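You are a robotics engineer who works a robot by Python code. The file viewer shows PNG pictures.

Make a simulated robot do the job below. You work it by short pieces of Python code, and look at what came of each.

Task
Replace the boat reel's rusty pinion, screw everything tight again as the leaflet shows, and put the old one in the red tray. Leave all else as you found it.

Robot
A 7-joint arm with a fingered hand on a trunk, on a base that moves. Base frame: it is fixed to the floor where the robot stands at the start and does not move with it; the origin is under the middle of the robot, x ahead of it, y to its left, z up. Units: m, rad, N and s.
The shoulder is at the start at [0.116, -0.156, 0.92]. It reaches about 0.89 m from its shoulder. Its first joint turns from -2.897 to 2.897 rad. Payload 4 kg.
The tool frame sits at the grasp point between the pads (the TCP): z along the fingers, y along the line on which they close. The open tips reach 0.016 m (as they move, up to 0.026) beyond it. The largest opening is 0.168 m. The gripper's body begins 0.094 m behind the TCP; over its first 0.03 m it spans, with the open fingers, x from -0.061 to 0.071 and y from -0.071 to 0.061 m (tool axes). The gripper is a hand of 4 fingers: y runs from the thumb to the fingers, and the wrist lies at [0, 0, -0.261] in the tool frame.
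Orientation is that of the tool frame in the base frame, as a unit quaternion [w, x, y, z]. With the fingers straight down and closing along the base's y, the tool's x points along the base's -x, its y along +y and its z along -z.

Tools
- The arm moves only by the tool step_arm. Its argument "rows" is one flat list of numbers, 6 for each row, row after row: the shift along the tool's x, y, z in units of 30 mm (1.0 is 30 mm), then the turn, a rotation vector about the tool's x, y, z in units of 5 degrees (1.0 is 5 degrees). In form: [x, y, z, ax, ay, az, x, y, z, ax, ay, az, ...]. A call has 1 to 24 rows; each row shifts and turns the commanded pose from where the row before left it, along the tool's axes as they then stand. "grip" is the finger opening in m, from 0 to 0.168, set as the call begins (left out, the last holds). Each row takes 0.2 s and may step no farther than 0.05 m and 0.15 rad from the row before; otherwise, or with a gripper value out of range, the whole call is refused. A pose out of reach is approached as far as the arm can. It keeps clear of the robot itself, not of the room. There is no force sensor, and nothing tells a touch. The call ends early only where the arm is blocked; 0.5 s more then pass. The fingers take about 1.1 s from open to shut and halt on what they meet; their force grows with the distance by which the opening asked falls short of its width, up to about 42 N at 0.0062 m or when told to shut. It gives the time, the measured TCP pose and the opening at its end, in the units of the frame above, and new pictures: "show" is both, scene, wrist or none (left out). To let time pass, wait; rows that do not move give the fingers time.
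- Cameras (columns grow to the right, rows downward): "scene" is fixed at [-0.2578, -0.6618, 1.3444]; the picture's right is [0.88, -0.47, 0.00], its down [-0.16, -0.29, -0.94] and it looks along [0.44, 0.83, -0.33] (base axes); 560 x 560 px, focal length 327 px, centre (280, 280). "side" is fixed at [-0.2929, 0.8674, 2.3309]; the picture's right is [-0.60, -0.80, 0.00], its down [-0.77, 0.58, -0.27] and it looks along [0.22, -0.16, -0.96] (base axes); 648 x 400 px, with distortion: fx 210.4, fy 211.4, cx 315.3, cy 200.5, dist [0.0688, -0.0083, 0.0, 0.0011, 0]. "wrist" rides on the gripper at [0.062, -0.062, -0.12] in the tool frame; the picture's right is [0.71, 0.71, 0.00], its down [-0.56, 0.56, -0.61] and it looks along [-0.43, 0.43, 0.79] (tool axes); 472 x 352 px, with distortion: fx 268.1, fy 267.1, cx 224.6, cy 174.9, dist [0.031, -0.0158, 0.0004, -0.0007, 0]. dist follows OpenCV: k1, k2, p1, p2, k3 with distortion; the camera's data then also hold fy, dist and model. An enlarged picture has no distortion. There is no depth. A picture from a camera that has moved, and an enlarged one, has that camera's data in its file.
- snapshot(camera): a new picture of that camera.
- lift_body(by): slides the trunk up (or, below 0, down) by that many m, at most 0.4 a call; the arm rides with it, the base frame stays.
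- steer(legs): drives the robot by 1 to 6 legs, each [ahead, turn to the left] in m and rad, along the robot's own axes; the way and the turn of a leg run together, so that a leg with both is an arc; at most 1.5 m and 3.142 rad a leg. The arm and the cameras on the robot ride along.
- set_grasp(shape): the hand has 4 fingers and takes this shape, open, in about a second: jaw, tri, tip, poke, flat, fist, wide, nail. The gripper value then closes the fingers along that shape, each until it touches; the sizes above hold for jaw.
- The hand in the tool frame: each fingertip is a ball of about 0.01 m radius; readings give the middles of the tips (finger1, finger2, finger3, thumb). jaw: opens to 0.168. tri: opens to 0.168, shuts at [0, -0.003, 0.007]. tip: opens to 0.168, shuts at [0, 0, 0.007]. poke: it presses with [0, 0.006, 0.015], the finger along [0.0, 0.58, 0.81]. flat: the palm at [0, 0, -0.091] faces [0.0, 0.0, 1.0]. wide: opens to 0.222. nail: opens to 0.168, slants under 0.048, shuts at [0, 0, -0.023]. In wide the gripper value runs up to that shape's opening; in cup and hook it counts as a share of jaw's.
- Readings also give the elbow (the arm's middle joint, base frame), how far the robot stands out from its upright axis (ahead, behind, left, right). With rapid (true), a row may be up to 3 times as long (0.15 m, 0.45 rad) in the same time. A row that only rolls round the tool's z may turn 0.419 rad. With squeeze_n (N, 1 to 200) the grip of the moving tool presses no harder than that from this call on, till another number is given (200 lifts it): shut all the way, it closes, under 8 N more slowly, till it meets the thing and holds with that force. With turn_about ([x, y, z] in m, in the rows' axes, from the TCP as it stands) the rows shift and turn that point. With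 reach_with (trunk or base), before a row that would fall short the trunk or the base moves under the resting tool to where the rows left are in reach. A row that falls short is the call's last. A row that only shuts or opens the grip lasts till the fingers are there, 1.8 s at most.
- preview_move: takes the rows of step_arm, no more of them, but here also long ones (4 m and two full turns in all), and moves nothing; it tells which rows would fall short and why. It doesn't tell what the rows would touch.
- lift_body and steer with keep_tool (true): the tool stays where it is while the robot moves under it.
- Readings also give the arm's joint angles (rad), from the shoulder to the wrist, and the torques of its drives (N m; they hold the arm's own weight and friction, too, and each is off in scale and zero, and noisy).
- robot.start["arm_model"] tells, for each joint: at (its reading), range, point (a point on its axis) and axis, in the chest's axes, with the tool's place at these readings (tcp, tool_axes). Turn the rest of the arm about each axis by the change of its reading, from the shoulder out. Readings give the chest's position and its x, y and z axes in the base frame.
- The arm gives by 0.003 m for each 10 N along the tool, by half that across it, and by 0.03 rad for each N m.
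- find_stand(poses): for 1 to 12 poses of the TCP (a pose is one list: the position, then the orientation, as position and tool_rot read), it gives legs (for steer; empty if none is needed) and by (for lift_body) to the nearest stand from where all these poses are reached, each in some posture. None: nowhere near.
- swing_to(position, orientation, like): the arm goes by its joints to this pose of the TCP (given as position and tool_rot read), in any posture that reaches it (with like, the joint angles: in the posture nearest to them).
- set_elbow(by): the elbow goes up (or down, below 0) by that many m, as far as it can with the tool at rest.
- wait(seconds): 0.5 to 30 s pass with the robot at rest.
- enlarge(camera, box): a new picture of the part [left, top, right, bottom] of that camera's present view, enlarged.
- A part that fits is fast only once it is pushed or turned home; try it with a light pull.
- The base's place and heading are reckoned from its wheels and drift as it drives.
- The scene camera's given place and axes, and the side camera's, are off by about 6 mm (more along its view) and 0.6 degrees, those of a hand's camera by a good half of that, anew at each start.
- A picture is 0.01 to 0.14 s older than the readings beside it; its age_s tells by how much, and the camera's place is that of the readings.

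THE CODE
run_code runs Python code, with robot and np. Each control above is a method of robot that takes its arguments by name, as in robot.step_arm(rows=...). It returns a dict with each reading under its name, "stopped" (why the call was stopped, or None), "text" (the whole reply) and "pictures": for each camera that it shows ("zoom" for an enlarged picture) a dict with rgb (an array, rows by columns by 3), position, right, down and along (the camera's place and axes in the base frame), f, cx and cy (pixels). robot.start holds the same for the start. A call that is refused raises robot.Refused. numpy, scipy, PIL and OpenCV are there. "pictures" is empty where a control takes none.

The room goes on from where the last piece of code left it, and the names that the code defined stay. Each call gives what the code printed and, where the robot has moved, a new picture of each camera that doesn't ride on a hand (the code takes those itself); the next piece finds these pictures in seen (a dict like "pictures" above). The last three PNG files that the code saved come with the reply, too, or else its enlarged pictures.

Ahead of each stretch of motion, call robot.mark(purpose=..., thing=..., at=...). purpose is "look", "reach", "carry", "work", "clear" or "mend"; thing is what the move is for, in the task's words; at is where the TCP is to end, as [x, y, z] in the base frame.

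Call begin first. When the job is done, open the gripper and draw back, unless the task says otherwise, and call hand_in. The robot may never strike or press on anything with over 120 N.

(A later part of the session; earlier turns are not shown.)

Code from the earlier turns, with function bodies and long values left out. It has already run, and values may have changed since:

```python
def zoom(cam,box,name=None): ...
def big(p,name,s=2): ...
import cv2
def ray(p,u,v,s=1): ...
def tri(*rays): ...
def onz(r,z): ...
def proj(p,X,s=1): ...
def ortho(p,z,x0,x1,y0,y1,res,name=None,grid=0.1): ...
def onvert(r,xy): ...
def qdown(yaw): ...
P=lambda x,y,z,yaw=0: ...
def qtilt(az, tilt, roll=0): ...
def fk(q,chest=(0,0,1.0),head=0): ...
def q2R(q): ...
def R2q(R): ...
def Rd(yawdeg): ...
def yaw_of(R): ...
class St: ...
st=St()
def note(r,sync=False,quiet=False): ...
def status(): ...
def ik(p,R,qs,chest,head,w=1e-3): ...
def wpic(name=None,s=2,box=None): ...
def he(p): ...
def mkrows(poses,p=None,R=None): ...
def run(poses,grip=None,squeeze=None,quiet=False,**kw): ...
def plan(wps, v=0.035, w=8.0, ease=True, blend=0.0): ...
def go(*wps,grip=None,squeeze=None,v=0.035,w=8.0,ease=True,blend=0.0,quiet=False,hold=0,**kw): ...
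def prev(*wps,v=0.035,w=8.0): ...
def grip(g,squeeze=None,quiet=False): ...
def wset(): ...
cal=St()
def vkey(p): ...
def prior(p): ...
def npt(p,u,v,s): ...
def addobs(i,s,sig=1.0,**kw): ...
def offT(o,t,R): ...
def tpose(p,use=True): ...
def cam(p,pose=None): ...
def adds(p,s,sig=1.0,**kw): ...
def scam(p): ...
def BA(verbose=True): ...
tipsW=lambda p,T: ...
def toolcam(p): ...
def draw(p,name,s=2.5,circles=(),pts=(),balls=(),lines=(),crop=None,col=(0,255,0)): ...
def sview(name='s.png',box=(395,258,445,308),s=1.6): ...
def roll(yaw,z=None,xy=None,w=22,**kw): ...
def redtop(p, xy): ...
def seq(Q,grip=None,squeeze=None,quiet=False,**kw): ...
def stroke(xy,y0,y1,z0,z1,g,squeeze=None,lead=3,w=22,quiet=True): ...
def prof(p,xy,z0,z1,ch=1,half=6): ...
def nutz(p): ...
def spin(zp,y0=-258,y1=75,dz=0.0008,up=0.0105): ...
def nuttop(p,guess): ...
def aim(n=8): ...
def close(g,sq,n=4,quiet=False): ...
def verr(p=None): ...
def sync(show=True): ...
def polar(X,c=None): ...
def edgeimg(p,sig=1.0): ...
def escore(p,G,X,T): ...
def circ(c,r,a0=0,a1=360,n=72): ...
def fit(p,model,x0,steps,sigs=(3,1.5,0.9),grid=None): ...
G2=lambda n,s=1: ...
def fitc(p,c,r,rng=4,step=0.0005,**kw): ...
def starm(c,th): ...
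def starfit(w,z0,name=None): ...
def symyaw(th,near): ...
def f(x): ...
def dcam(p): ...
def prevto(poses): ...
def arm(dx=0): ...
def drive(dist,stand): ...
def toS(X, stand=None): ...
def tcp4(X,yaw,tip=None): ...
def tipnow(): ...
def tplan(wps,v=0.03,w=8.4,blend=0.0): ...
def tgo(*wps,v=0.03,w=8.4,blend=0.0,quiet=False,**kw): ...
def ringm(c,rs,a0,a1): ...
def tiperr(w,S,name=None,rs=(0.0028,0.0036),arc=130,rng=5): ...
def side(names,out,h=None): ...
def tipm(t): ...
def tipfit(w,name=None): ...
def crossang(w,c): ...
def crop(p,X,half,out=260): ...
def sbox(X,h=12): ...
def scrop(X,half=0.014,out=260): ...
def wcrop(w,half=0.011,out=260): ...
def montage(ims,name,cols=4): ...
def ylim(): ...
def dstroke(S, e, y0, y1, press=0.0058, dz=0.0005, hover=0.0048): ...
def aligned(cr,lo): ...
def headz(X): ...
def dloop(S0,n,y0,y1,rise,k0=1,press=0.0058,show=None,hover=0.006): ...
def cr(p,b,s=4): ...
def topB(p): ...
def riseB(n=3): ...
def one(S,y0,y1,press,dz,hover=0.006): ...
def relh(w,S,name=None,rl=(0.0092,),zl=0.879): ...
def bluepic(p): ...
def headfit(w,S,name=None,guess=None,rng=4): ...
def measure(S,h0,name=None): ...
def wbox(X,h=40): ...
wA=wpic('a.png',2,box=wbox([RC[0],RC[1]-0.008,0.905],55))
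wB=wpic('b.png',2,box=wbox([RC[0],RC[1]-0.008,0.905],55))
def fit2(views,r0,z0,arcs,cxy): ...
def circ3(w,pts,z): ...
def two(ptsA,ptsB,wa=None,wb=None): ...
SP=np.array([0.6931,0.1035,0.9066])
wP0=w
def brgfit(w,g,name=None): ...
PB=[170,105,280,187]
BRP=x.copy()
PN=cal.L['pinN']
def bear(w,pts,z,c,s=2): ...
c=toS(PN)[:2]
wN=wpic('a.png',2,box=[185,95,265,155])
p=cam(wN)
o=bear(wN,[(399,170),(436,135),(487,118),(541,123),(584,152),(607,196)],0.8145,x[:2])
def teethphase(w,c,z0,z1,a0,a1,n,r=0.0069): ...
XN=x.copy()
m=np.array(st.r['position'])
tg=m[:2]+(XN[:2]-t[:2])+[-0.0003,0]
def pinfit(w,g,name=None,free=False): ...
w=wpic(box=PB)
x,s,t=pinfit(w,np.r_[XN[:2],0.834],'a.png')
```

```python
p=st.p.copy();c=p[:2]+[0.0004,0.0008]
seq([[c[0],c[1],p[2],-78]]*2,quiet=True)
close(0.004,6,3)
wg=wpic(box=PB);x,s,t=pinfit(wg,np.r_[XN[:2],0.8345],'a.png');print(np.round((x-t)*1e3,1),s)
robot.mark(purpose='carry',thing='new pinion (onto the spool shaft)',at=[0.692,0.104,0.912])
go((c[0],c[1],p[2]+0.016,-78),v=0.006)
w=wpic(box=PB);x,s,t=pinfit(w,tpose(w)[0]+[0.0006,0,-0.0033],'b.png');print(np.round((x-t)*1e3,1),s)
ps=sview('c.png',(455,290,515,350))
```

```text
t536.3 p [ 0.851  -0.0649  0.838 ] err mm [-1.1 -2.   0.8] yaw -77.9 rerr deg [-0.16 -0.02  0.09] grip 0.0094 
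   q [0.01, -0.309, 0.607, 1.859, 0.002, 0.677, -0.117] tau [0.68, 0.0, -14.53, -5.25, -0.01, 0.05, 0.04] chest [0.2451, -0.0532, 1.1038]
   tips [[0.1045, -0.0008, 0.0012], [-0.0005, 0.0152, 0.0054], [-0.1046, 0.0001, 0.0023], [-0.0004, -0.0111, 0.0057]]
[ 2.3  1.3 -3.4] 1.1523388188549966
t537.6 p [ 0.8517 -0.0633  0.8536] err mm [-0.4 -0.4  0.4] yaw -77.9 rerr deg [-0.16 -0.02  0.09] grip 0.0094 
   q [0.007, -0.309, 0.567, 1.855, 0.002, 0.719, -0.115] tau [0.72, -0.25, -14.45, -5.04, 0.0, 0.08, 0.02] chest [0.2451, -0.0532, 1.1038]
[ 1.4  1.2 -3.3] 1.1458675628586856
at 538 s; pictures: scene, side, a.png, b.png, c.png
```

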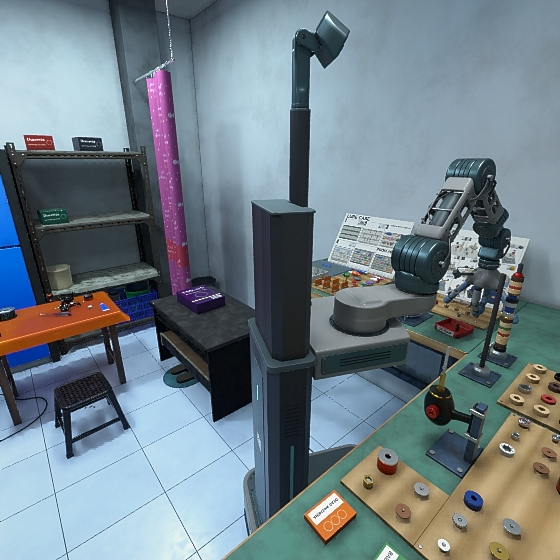

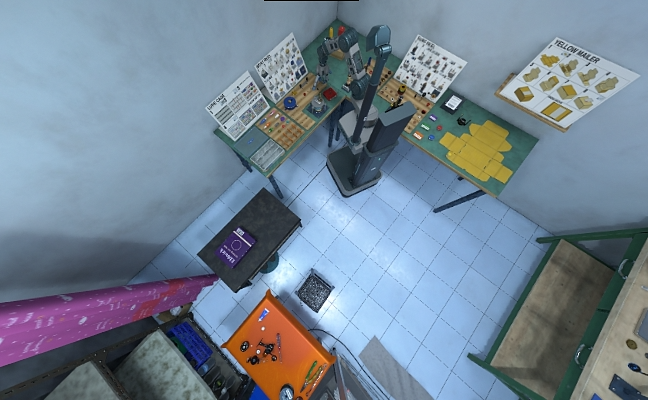

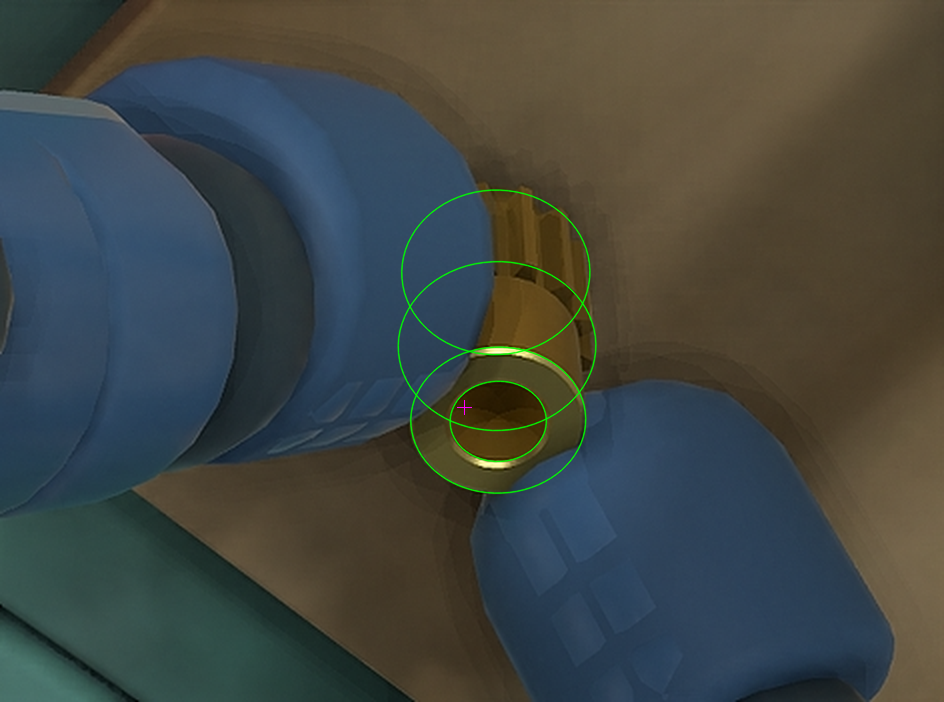

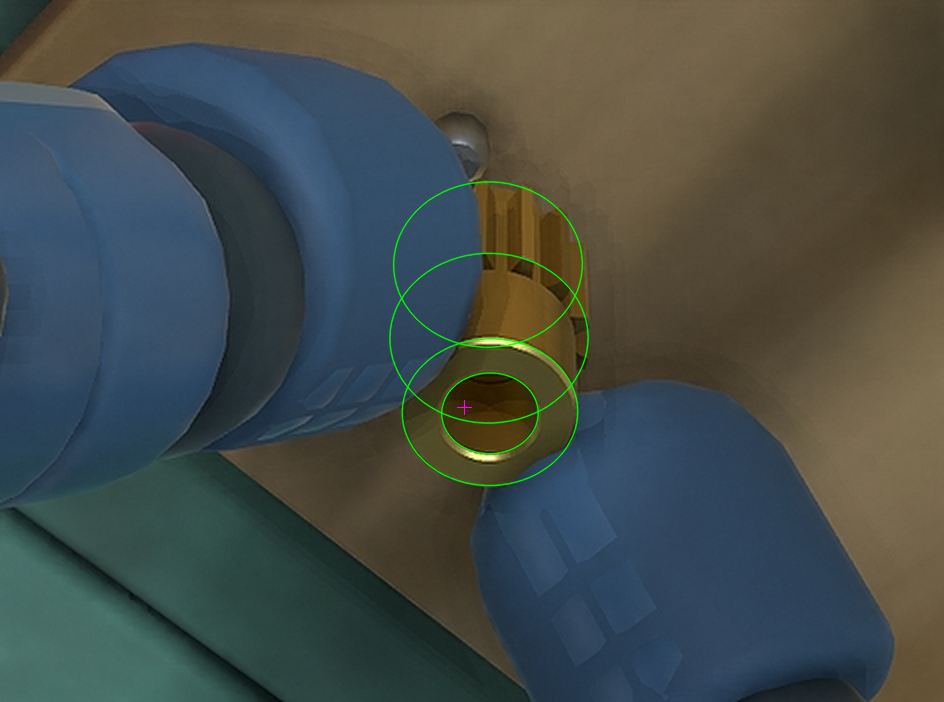

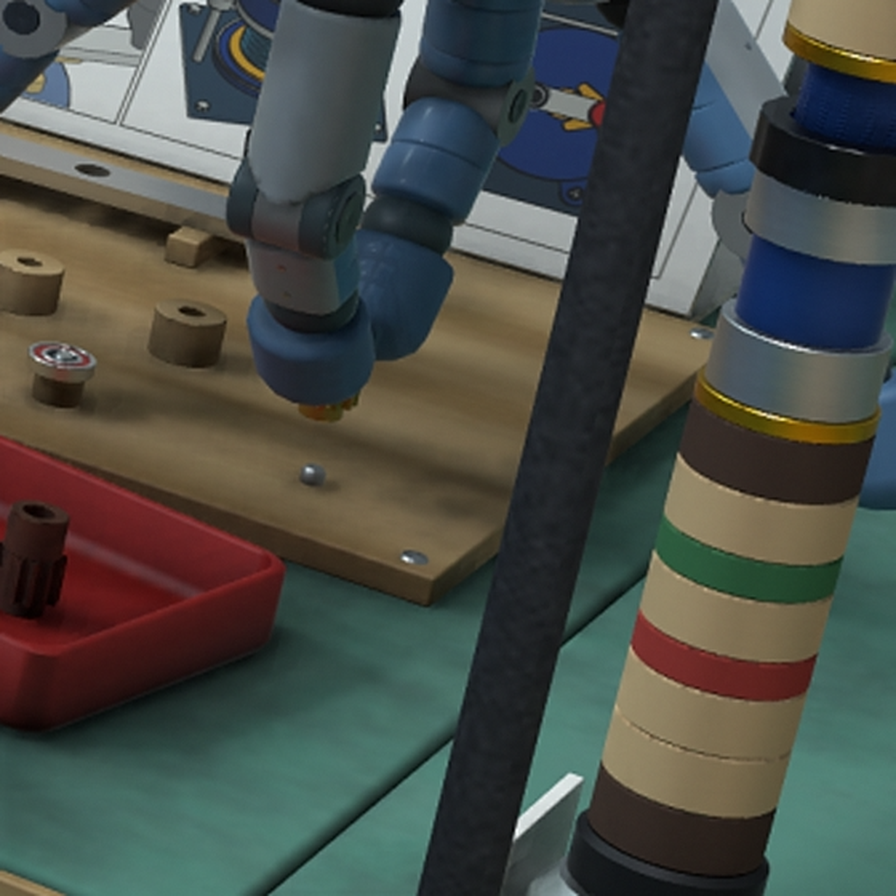

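```python
PT=Rd(-78).T@np.array([0.0014,0.0012,-0.0033]);PBt=Rd(-78).T@np.array([0.0021,0.0012,-0.0278]);print(PT,PBt)
p=st.p.copy();c=toS(SP)[:2]-(Rd(-74)@PBt)[:2]
go((p[0]-0.005,p[1]+0.01,0.885,-78),(0.80,0.04,0.95,-76),(0.745,0.110,0.972,-74),(c[0]+0.005,c[1],0.968,-74),(c[0],c[1],0.957,-74),v=0.022)
go((c[0],c[1],0.946,-74),v=0.005,quiet=True)
IB=[175,70,285,152]
def insview(name):
    w=wpic(box=IB);t,R=tpose(w);b=t+R@PBt
    draw(cam(w),name,2,circles=[(np.r_[SP[:2],0.9094],0.0018),(np.r_[SP[:2],0.8835],0.005),(cal.L['spr2'],0.004),(cal.L['spr1'],0.004),(b,0.0045),(np.r_[b[:2],0.8835],0.003)],pts=[cal.L['post2'],cal.L['post1']])
    print('bottom',b,'minus shaft',np.round((b-np.r_[SP[:2],0.9094])*1e3,1));return w
w=insview('a.png');status()
```

```text
[0.0009 0.0016 0.0033] [0.0007 0.0023 0.0278]
t541.5 p [0.6896 0.0996 0.9572] err mm [-0.5 -2.3  0.2] yaw -74.2 rerr deg [ 0.05  0.25 -0.15] grip 0.0087 
   q [-0.241, -0.59, -0.037, 2.279, -0.002, 0.904, 0.351] tau [0.98, 0.12, -7.57, -6.32, -0.11, 0.12, -0.01] chest [0.2452, -0.0531, 1.1042]
bottom [0.6921 0.1029 0.9177] minus shaft [-1.  -0.6  8.3]
t542.6 p [0.6899 0.1018 0.9458] err mm [-0.2 -0.1 -0.2] yaw -74.2 rerr deg [-0.23  0.46 -0.15] grip 0.0087 
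   q [-0.244, -0.586, -0.003, 2.29, -0.002, 0.86, 0.351] tau [0.28, 0.16, -8.16, -5.65, -0.04, -0.07, 0.07] chest [0.245, -0.0532, 1.1042]
at 543 s; pictures: scene, side, a.png
```

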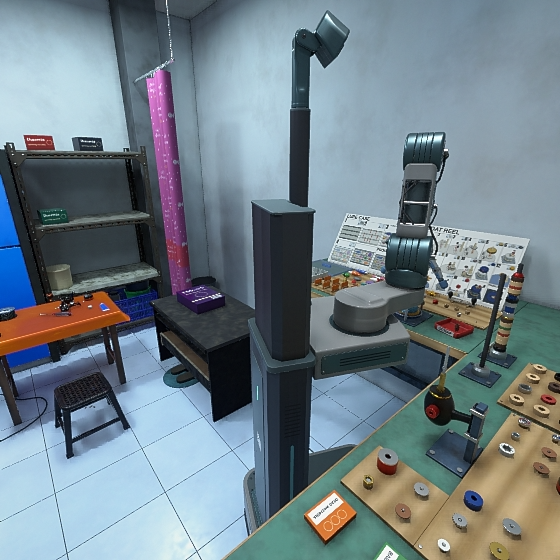

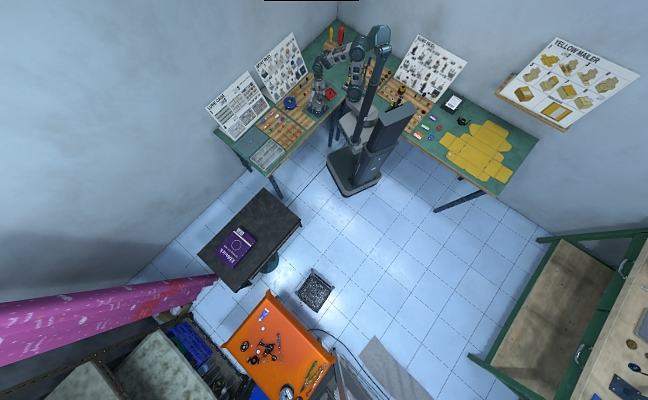

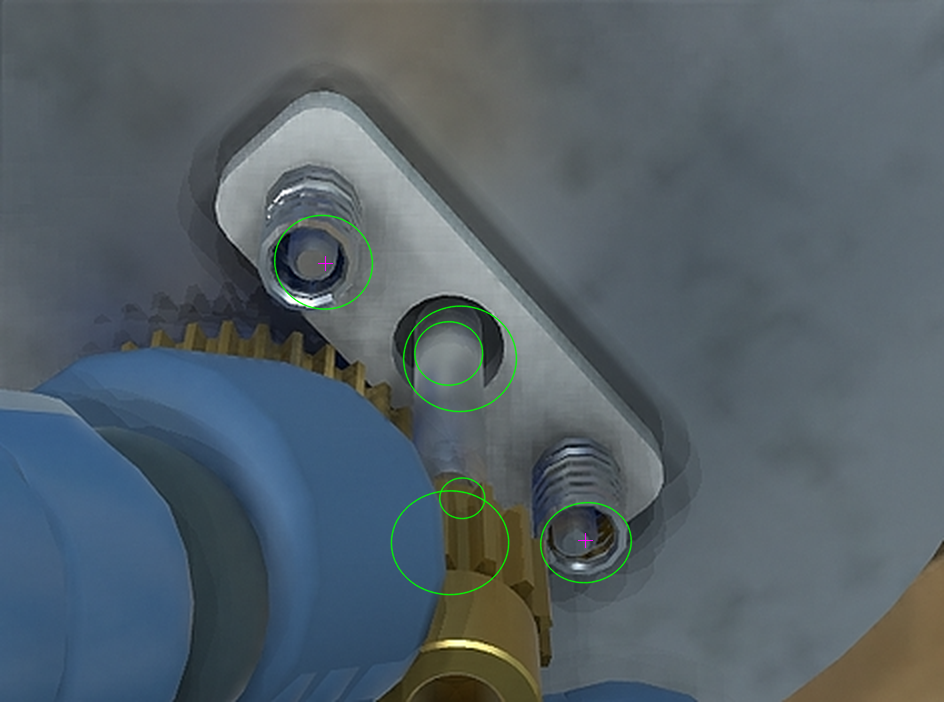

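```python
w2=wpic(box=PB);t,R=tpose(w2)
x,s,t=pinfit(w2,t+R@PT);print('top in tool',R.T@(x-t),PT)
b=t+R@PBt;ax=(b-x)/np.linalg.norm(b-x)
draw(cam(w2),'a.png',2,circles=[(x,0.006),(x+ax*0.0205,0.0071),(x+ax*0.0095,0.0071)])
montage([cr(st.W[196],(200,60,320,260),4),cr(w2,(200,60,320,260),4)],'b.png',cols=2);print([ (q['id'],q['tp'].round(3)) for q in st.W[193:]])
```

```text
top in tool [0.0012 0.0021 0.0033] [0.0009 0.0016 0.0033]
[(193, array([ 0.851, -0.066,  0.867])), (194, array([ 0.851, -0.065,  0.838])), (195, array([ 0.851, -0.065,  0.838])), (196, array([ 0.852, -0.063,  0.854])), (197, array([0.69 , 0.102, 0.946])), (198, array([0.69 , 0.102, 0.946]))]
at 543 s; pictures: a.png, b.png
```

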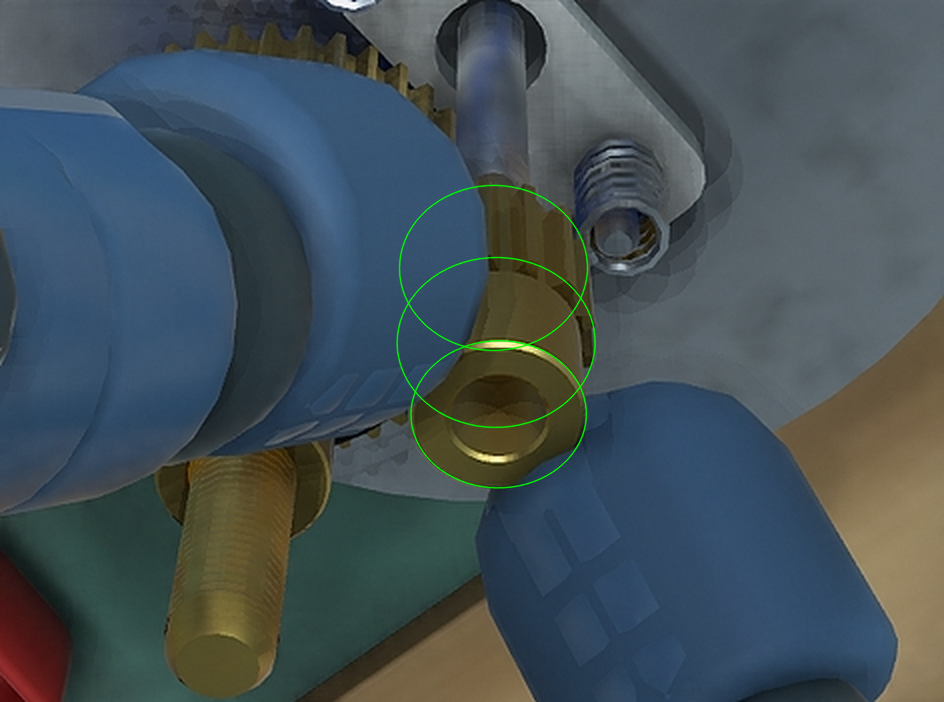

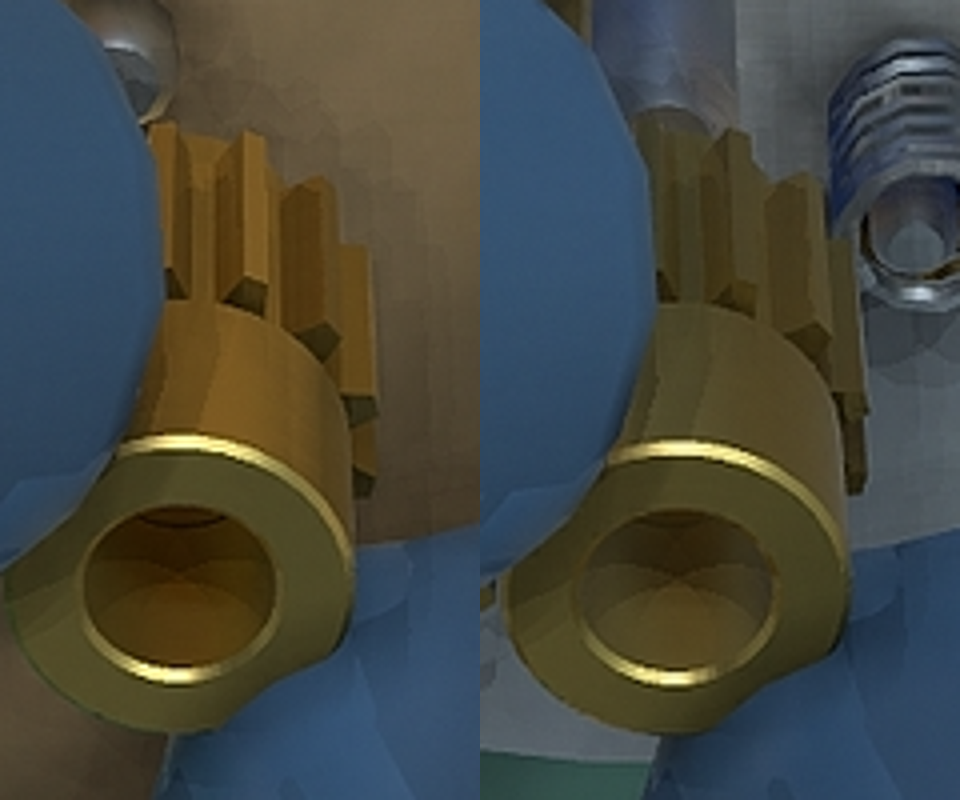

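```python
p=st.p.copy();c=p[:2]+[-0.0002,0.0002]
go((c[0],c[1],0.930,-74),v=0.003)
w=wpic(box=PB);t,R=tpose(w);x,s,t=pinfit(w,t+R@PT,'a.png');print('top in tool',R.T@(x-t),s,st.r['grip_width'])
if abs((R.T@(x-t))[:2]-[0.0012,0.0021]).max()<0.002 and s>0.95:
    go((c[0],c[1],0.9175,-74),v=0.004)
    w=wpic(box=PB);t,R=tpose(w);x,s,t=pinfit(w,t+R@PT,'b.png');print('top in tool',R.T@(x-t),s,x)
```

```text
t544.4 p [0.6889 0.1015 0.9298] err mm [-1.  -0.6 -0.2] yaw -74.2 rerr deg [-0.21  0.3  -0.22] grip 0.0087 
   q [-0.246, -0.588, 0.033, 2.318, -0.002, 0.796, 0.354] tau [0.12, 0.11, -7.88, -5.29, -0.13, 0.11, 0.1] chest [0.2451, -0.0532, 1.1042]
top in tool [0.0012 0.0021 0.0033] 1.0375771090182697 0.0087
t545.8 p [0.689  0.1008 0.9176] err mm [-0.9 -1.3  0.1] yaw -74.1 rerr deg [-0.05  0.32 -0.06] grip 0.0088 
   q [-0.244, -0.586, 0.061, 2.334, -0.002, 0.75, 0.351] tau [0.63, 0.2, -8.03, -5.03, -0.38, 0.43, -0.03] chest [0.2452, -0.0532, 1.1042]
top in tool [0.001  0.0033 0.0033] 1.125247549119466 [0.6923 0.1027 0.9139]
at 546 s; pictures: scene, side, a.png, b.png
```

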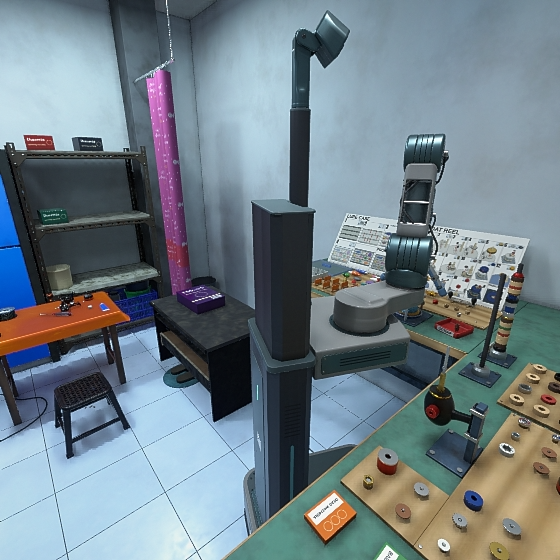

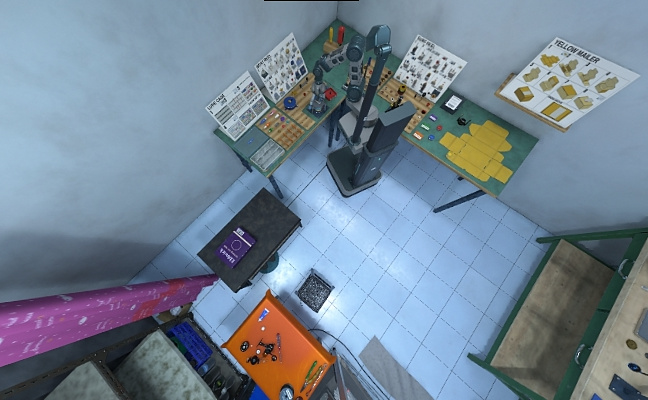

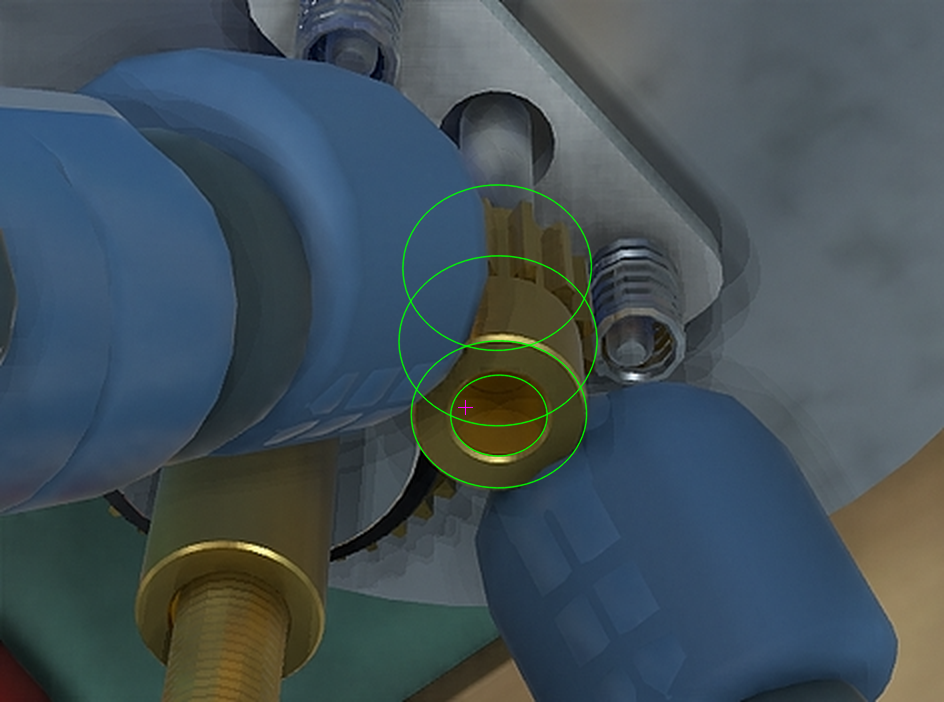

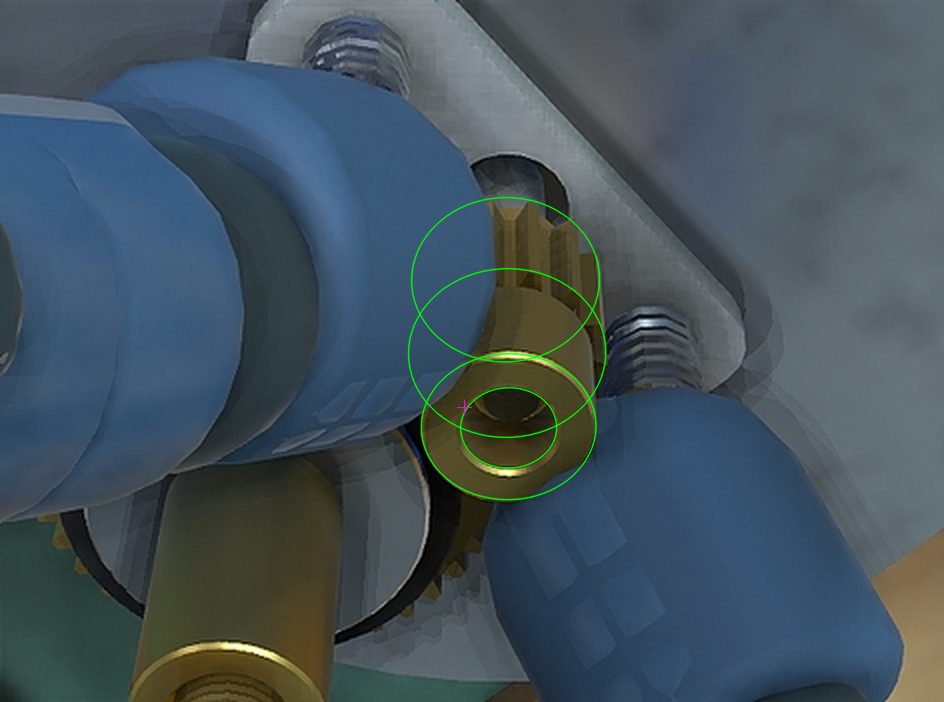

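```python
p=st.p.copy();c=p[:2]+[0.0013,0.0005]
go((c[0],c[1],0.9165,-74),(c[0],c[1],0.9118,-74),v=0.002)
w=wpic(box=PB);t,R=tpose(w);x,s,t=pinfit(w,t+R@PT,'a.png');print('top in tool',R.T@(x-t),s,x,st.r['fingertips'])
```

```text
t547.4 p [0.6906 0.101  0.9129] err mm [-0.6 -1.6  1.1] yaw -74.1 rerr deg [-0.21  0.3  -0.06] grip 0.0097 
   q [-0.246, -0.585, 0.079, 2.334, -0.002, 0.735, 0.351] tau [0.21, -0.28, -8.84, -5.57, -0.26, -0.09, 0.06] chest [0.2451, -0.0532, 1.1042]
top in tool [0.0008 0.0029 0.0033] 1.2441446442517987 [0.6931 0.1027 0.9095] [[0.1132, 0.0005, -0.0037], [-0.0001, 0.0155, 0.0061], [-0.111, 0.0, -0.0017], [0.0, -0.0107, 0.0058]]
at 547 s; pictures: scene, side, a.png
```

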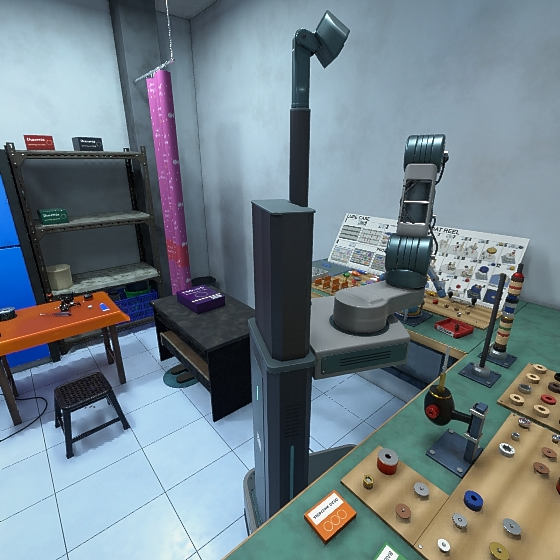

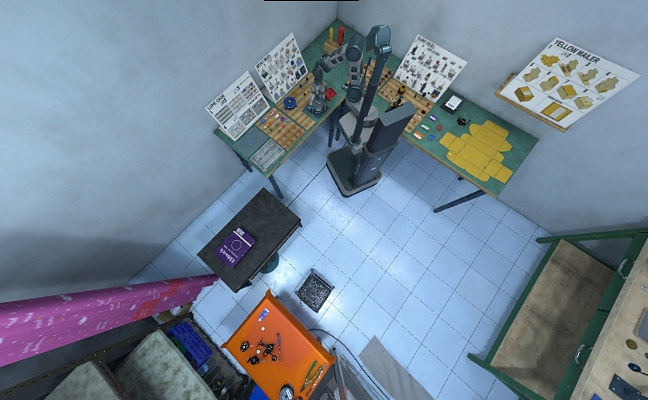

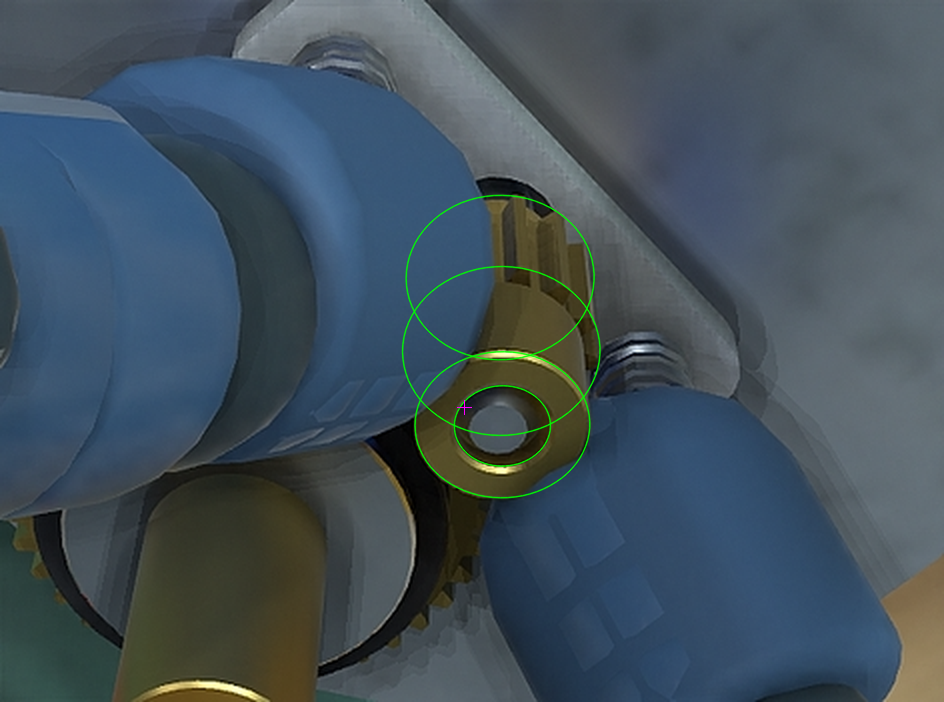

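```python
sync();p=st.p.copy()
seq([[p[0]+0.0008,p[1]+0.0003,p[2]+0.0008,-74],[p[0]+0.0012,p[1]+0.0004,p[2]+0.001,-74]],grip=0.024)
w=wpic(box=PB);t,R=tpose(w);x,s,t=pinfit(w,np.r_[SP[:2],0.903],'a.png');print(x,s)
p_=cam(w);draw(p_,'b.png',2,circles=[(np.r_[x[:2],0.9094],0.0018),(x,0.006),(np.r_[x[:2],0.8825],0.0071)])
```

```text
aim - record mm [-0.1 -0.6 -0.6]
t548.3 p [0.6917 0.1023 0.9125] err mm [-0.7 -0.1  0.2] yaw -74.1 rerr deg [-0.05  0.32 -0.06] grip 0.024 
   q [-0.246, -0.583, 0.084, 2.328, -0.002, 0.735, 0.349] tau [0.58, 0.19, -8.84, -5.24, 0.03, 0.02, 0.03] chest [0.2451, -0.0531, 1.1042]
[0.6941 0.1028 0.903 ] 0.8924664695882484
at 548 s; pictures: scene, side, a.png, b.png
```

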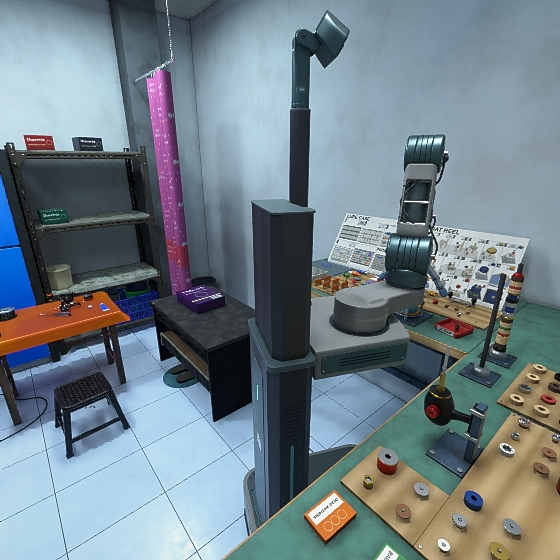

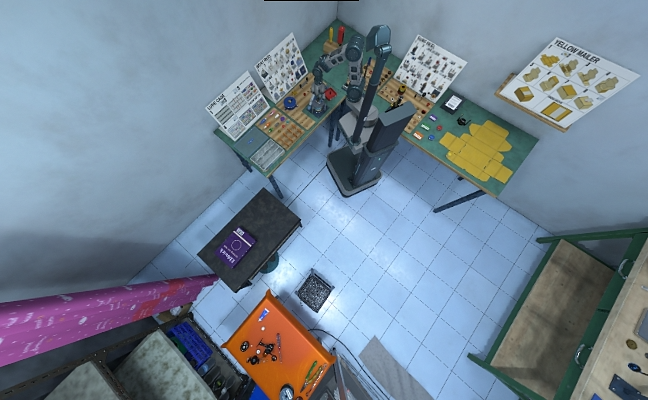

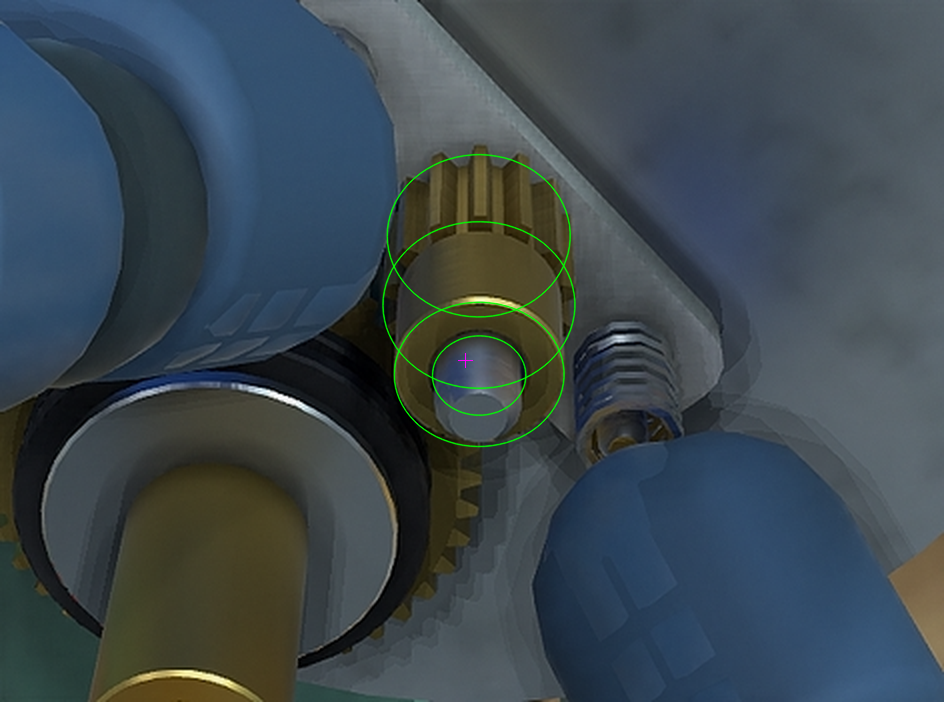

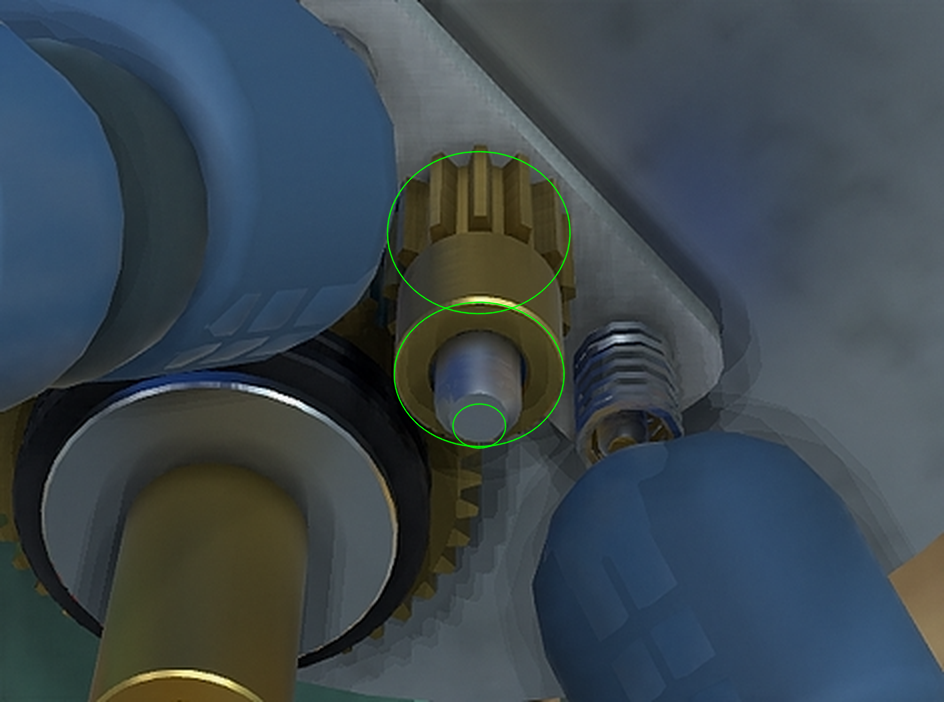

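```python
robot.mark(purpose='reach',thing='bearing on its peg',at=[0.839,-0.007,0.826])
p=st.p.copy();c=toS(BRP)[:2]-[0.0005,0]
go((p[0],p[1],0.962,-74),(p[0]+0.03,p[1]-0.008,0.972,-75),(c[0]-0.02,c[1]+0.02,0.92,-77),(c[0],c[1],0.87,-78),(c[0],c[1],0.838,-78),v=0.025,grip=0.026)
w=wpic(box=PB);x,s,t=brgfit(w,BRP,'a.png');print(x,s,np.round((x-t)*1e3,1))
```

```text
t551.6 p [ 0.8366 -0.0074  0.8396] err mm [-2.1 -0.5  1.6] yaw -78.1 rerr deg [-0.02  0.16 -0.07] grip 0.0258 
   q [-0.052, -0.374, 0.583, 1.901, -0.002, 0.66, 0.012] tau [1.12, -0.11, -14.26, -4.99, 0.06, -0.03, 0.02] chest [0.2451, -0.0531, 1.1042]
[ 0.8392 -0.007   0.8196] 2.715457618855144 [  2.7   0.3 -19.4]
at 552 s; pictures: scene, side, a.png
```

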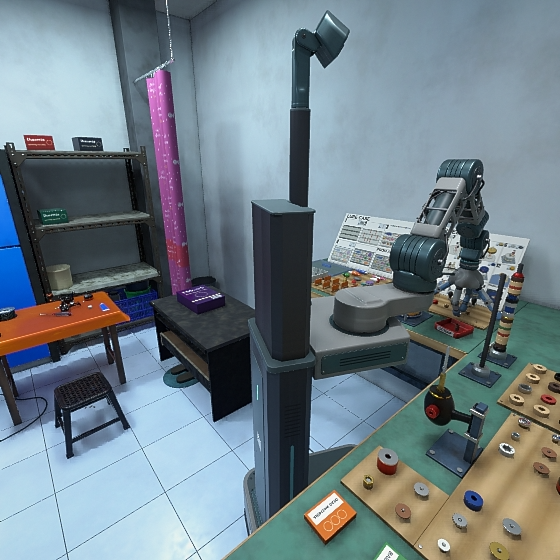

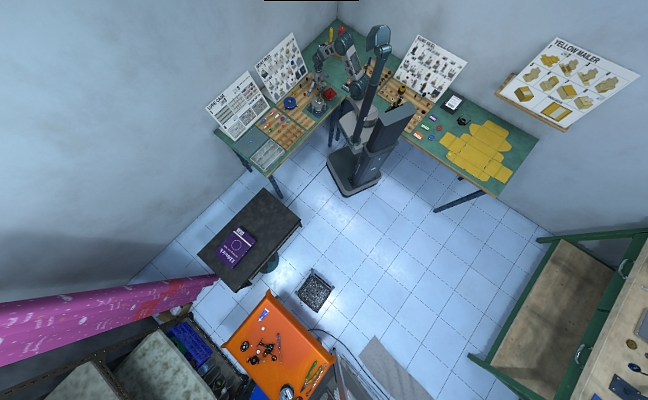

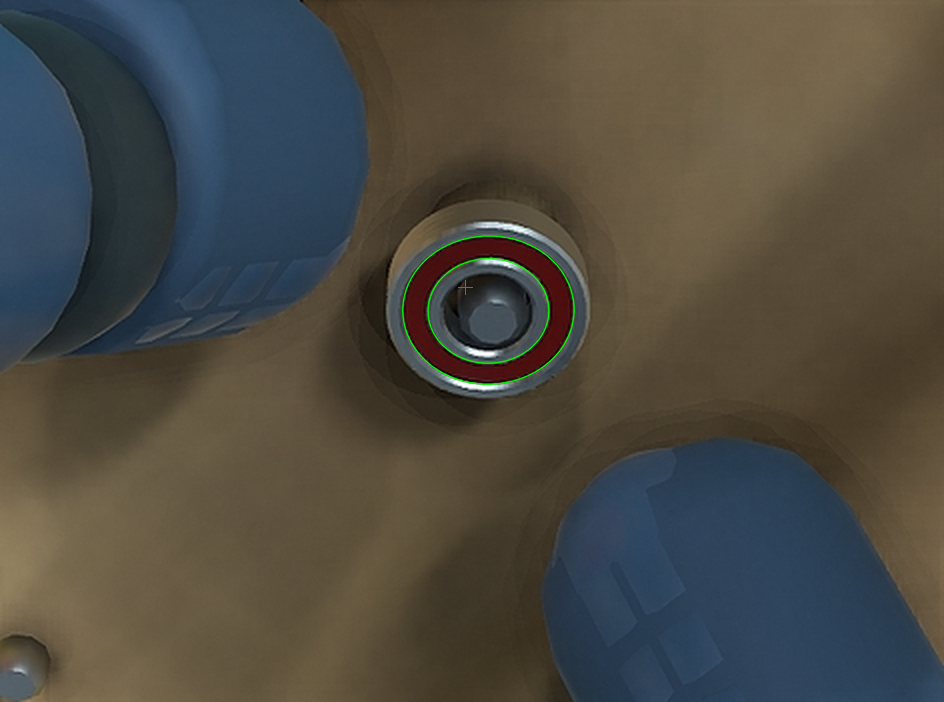

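```python
p=st.p.copy();c=p[:2]+[0.0013,0.0005]
go((c[0],c[1],p[2]-0.006,-78),(c[0],c[1],p[2]-0.0133,-78),v=0.003)
w=wpic(box=PB);x,s,t=brgfit(w,BRP,'a.png');e=x-t;print(x,s,np.round(e*1e3,1))
if abs(e[0]-0.0006)<0.0011 and abs(e[1]+0.0002)<0.0008 and -0.0064<e[2]<-0.004:
    close(0.004,6,3);w=wpic(box=PB);x,s,t=brgfit(w,BRP,'b.png');print(x,s,np.round((x-t)*1e3,1))
```

```text
t553.1 p [ 0.8398 -0.0076  0.8271] err mm [-0.2 -1.2  2.4] yaw -78.1 rerr deg [ 0.    0.   -0.07] grip 0.0263 
   q [-0.054, -0.368, 0.627, 1.883, -0.002, 0.632, 0.009] tau [0.35, 0.4, -12.87, -4.71, 0.06, -0.04, 0.03] chest [0.2448, -0.0532, 1.1043]
[ 0.839  -0.0071  0.8202] 2.674647335792289 [-0.6  0.8 -6.1]
at 553 s; pictures: scene, side, a.png
```

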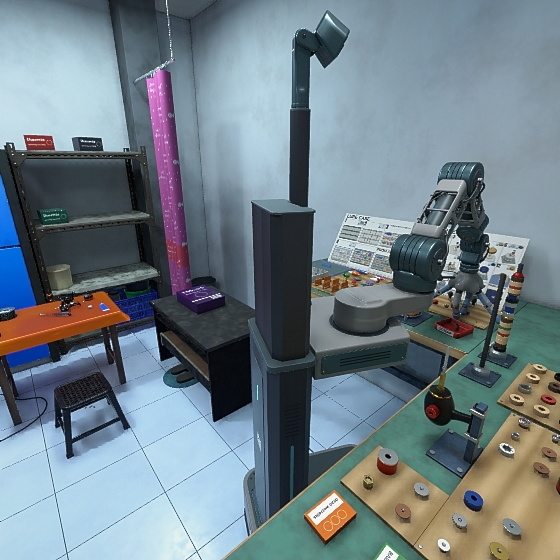

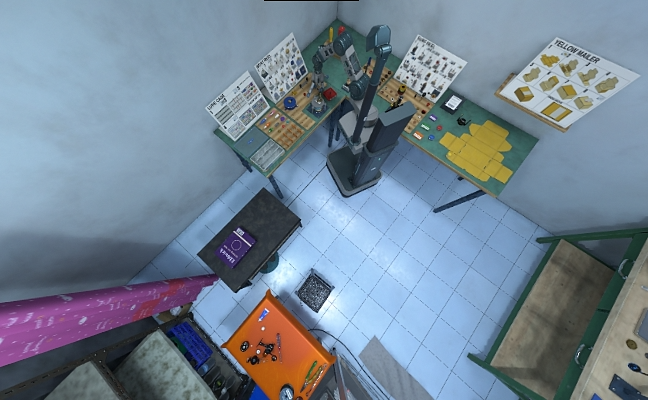

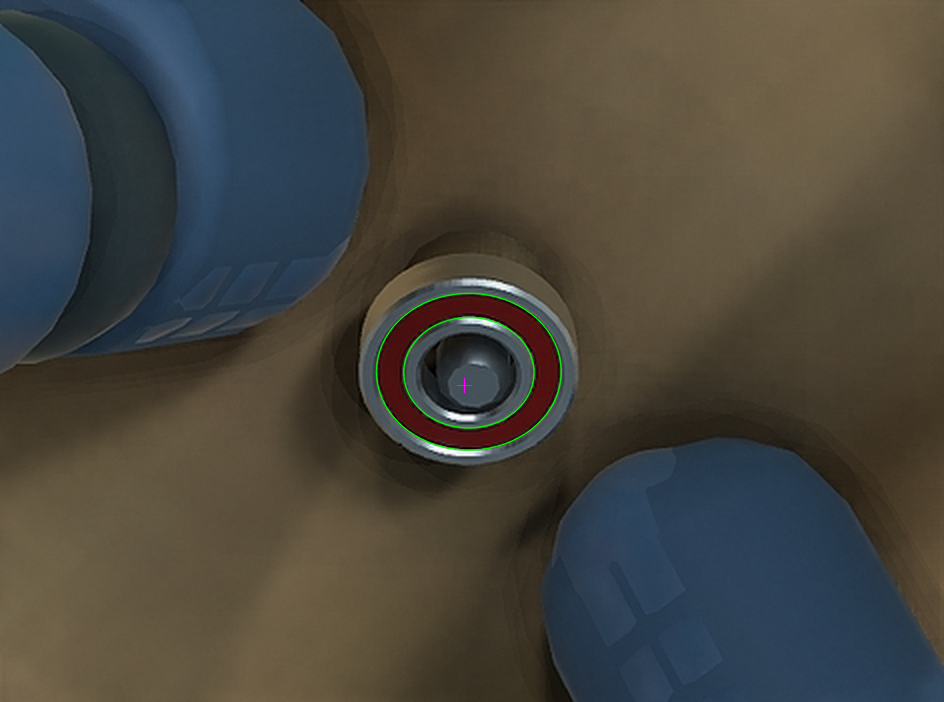

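```python
p=st.p.copy();c=p[:2]+[-0.0009,0.0011]
seq([[c[0],c[1],p[2]+0.0002,-78]]*2)
w=wpic(box=PB);x,s,t=brgfit(w,BRP);e=x-t;print(np.round(e*1e3,1))
close(0.004,6,3);w=wpic(box=PB);x,s,t=brgfit(w,BRP,'a.png');print(x,s,np.round((x-t)*1e3,1))
robot.mark(purpose='carry',thing='bearing (onto the new pinion)',at=[0.692,0.104,0.912])
go((c[0],c[1],p[2]+0.012,-78),v=0.005)
w=wpic(box=PB);x,s,t=brgfit(w,tpose(w)[0]+[0.0006,0,-0.005],'b.png');print(x,s,np.round((x-t)*1e3,1));off=x-t
```

```text
t553.6 p [ 0.8394 -0.0061  0.8249] err mm [ 0.3 -0.8  0. ] yaw -78.1 rerr deg [ 0.    0.   -0.07] grip 0.0265 
   q [-0.056, -0.37, 0.625, 1.885, 0.0, 0.632, 0.012] tau [0.4, -0.43, -14.11, -4.6, 0.01, -0.02, 0.11] chest [0.2451, -0.0531, 1.1042]
[-0.4 -0.5 -6. ]
t554.9 p [ 0.8394 -0.006   0.8248] err mm [ 0.3 -0.7 -0.1] yaw -78.1 rerr deg [ 0.    0.   -0.07] grip 0.0173 
   q [-0.056, -0.37, 0.625, 1.885, -0.002, 0.632, 0.012] tau [0.51, 0.09, -14.26, -4.86, 0.04, 0.04, 0.03] chest [0.2451, -0.0532, 1.1042]
   tips [[0.1143, -0.0001, -0.0049], [0.0004, 0.0136, 0.0053], [-0.1142, -0.0001, -0.0048], [0.0005, -0.0148, 0.0051]]
[ 0.8403 -0.0075  0.8188] 1.9688157372703348 [ 0.2 -1.  -6.2]
t556.1 p [ 0.8396 -0.0063  0.8383] err mm [ 0.5 -1.   1.6] yaw -78.1 rerr deg [ 0.    0.   -0.07] grip 0.0169 
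   q [-0.054, -0.37, 0.592, 1.888, -0.002, 0.661, 0.01] tau [0.75, -0.14, -14.01, -4.97, 0.03, 0.14, 0.08] chest [0.245, -0.0532, 1.1042]
[ 0.8386 -0.0078  0.8317] 2.0118873783362328 [-0.  -0.9 -6. ]
at 556 s; pictures: scene, side, a.png, b.png
```

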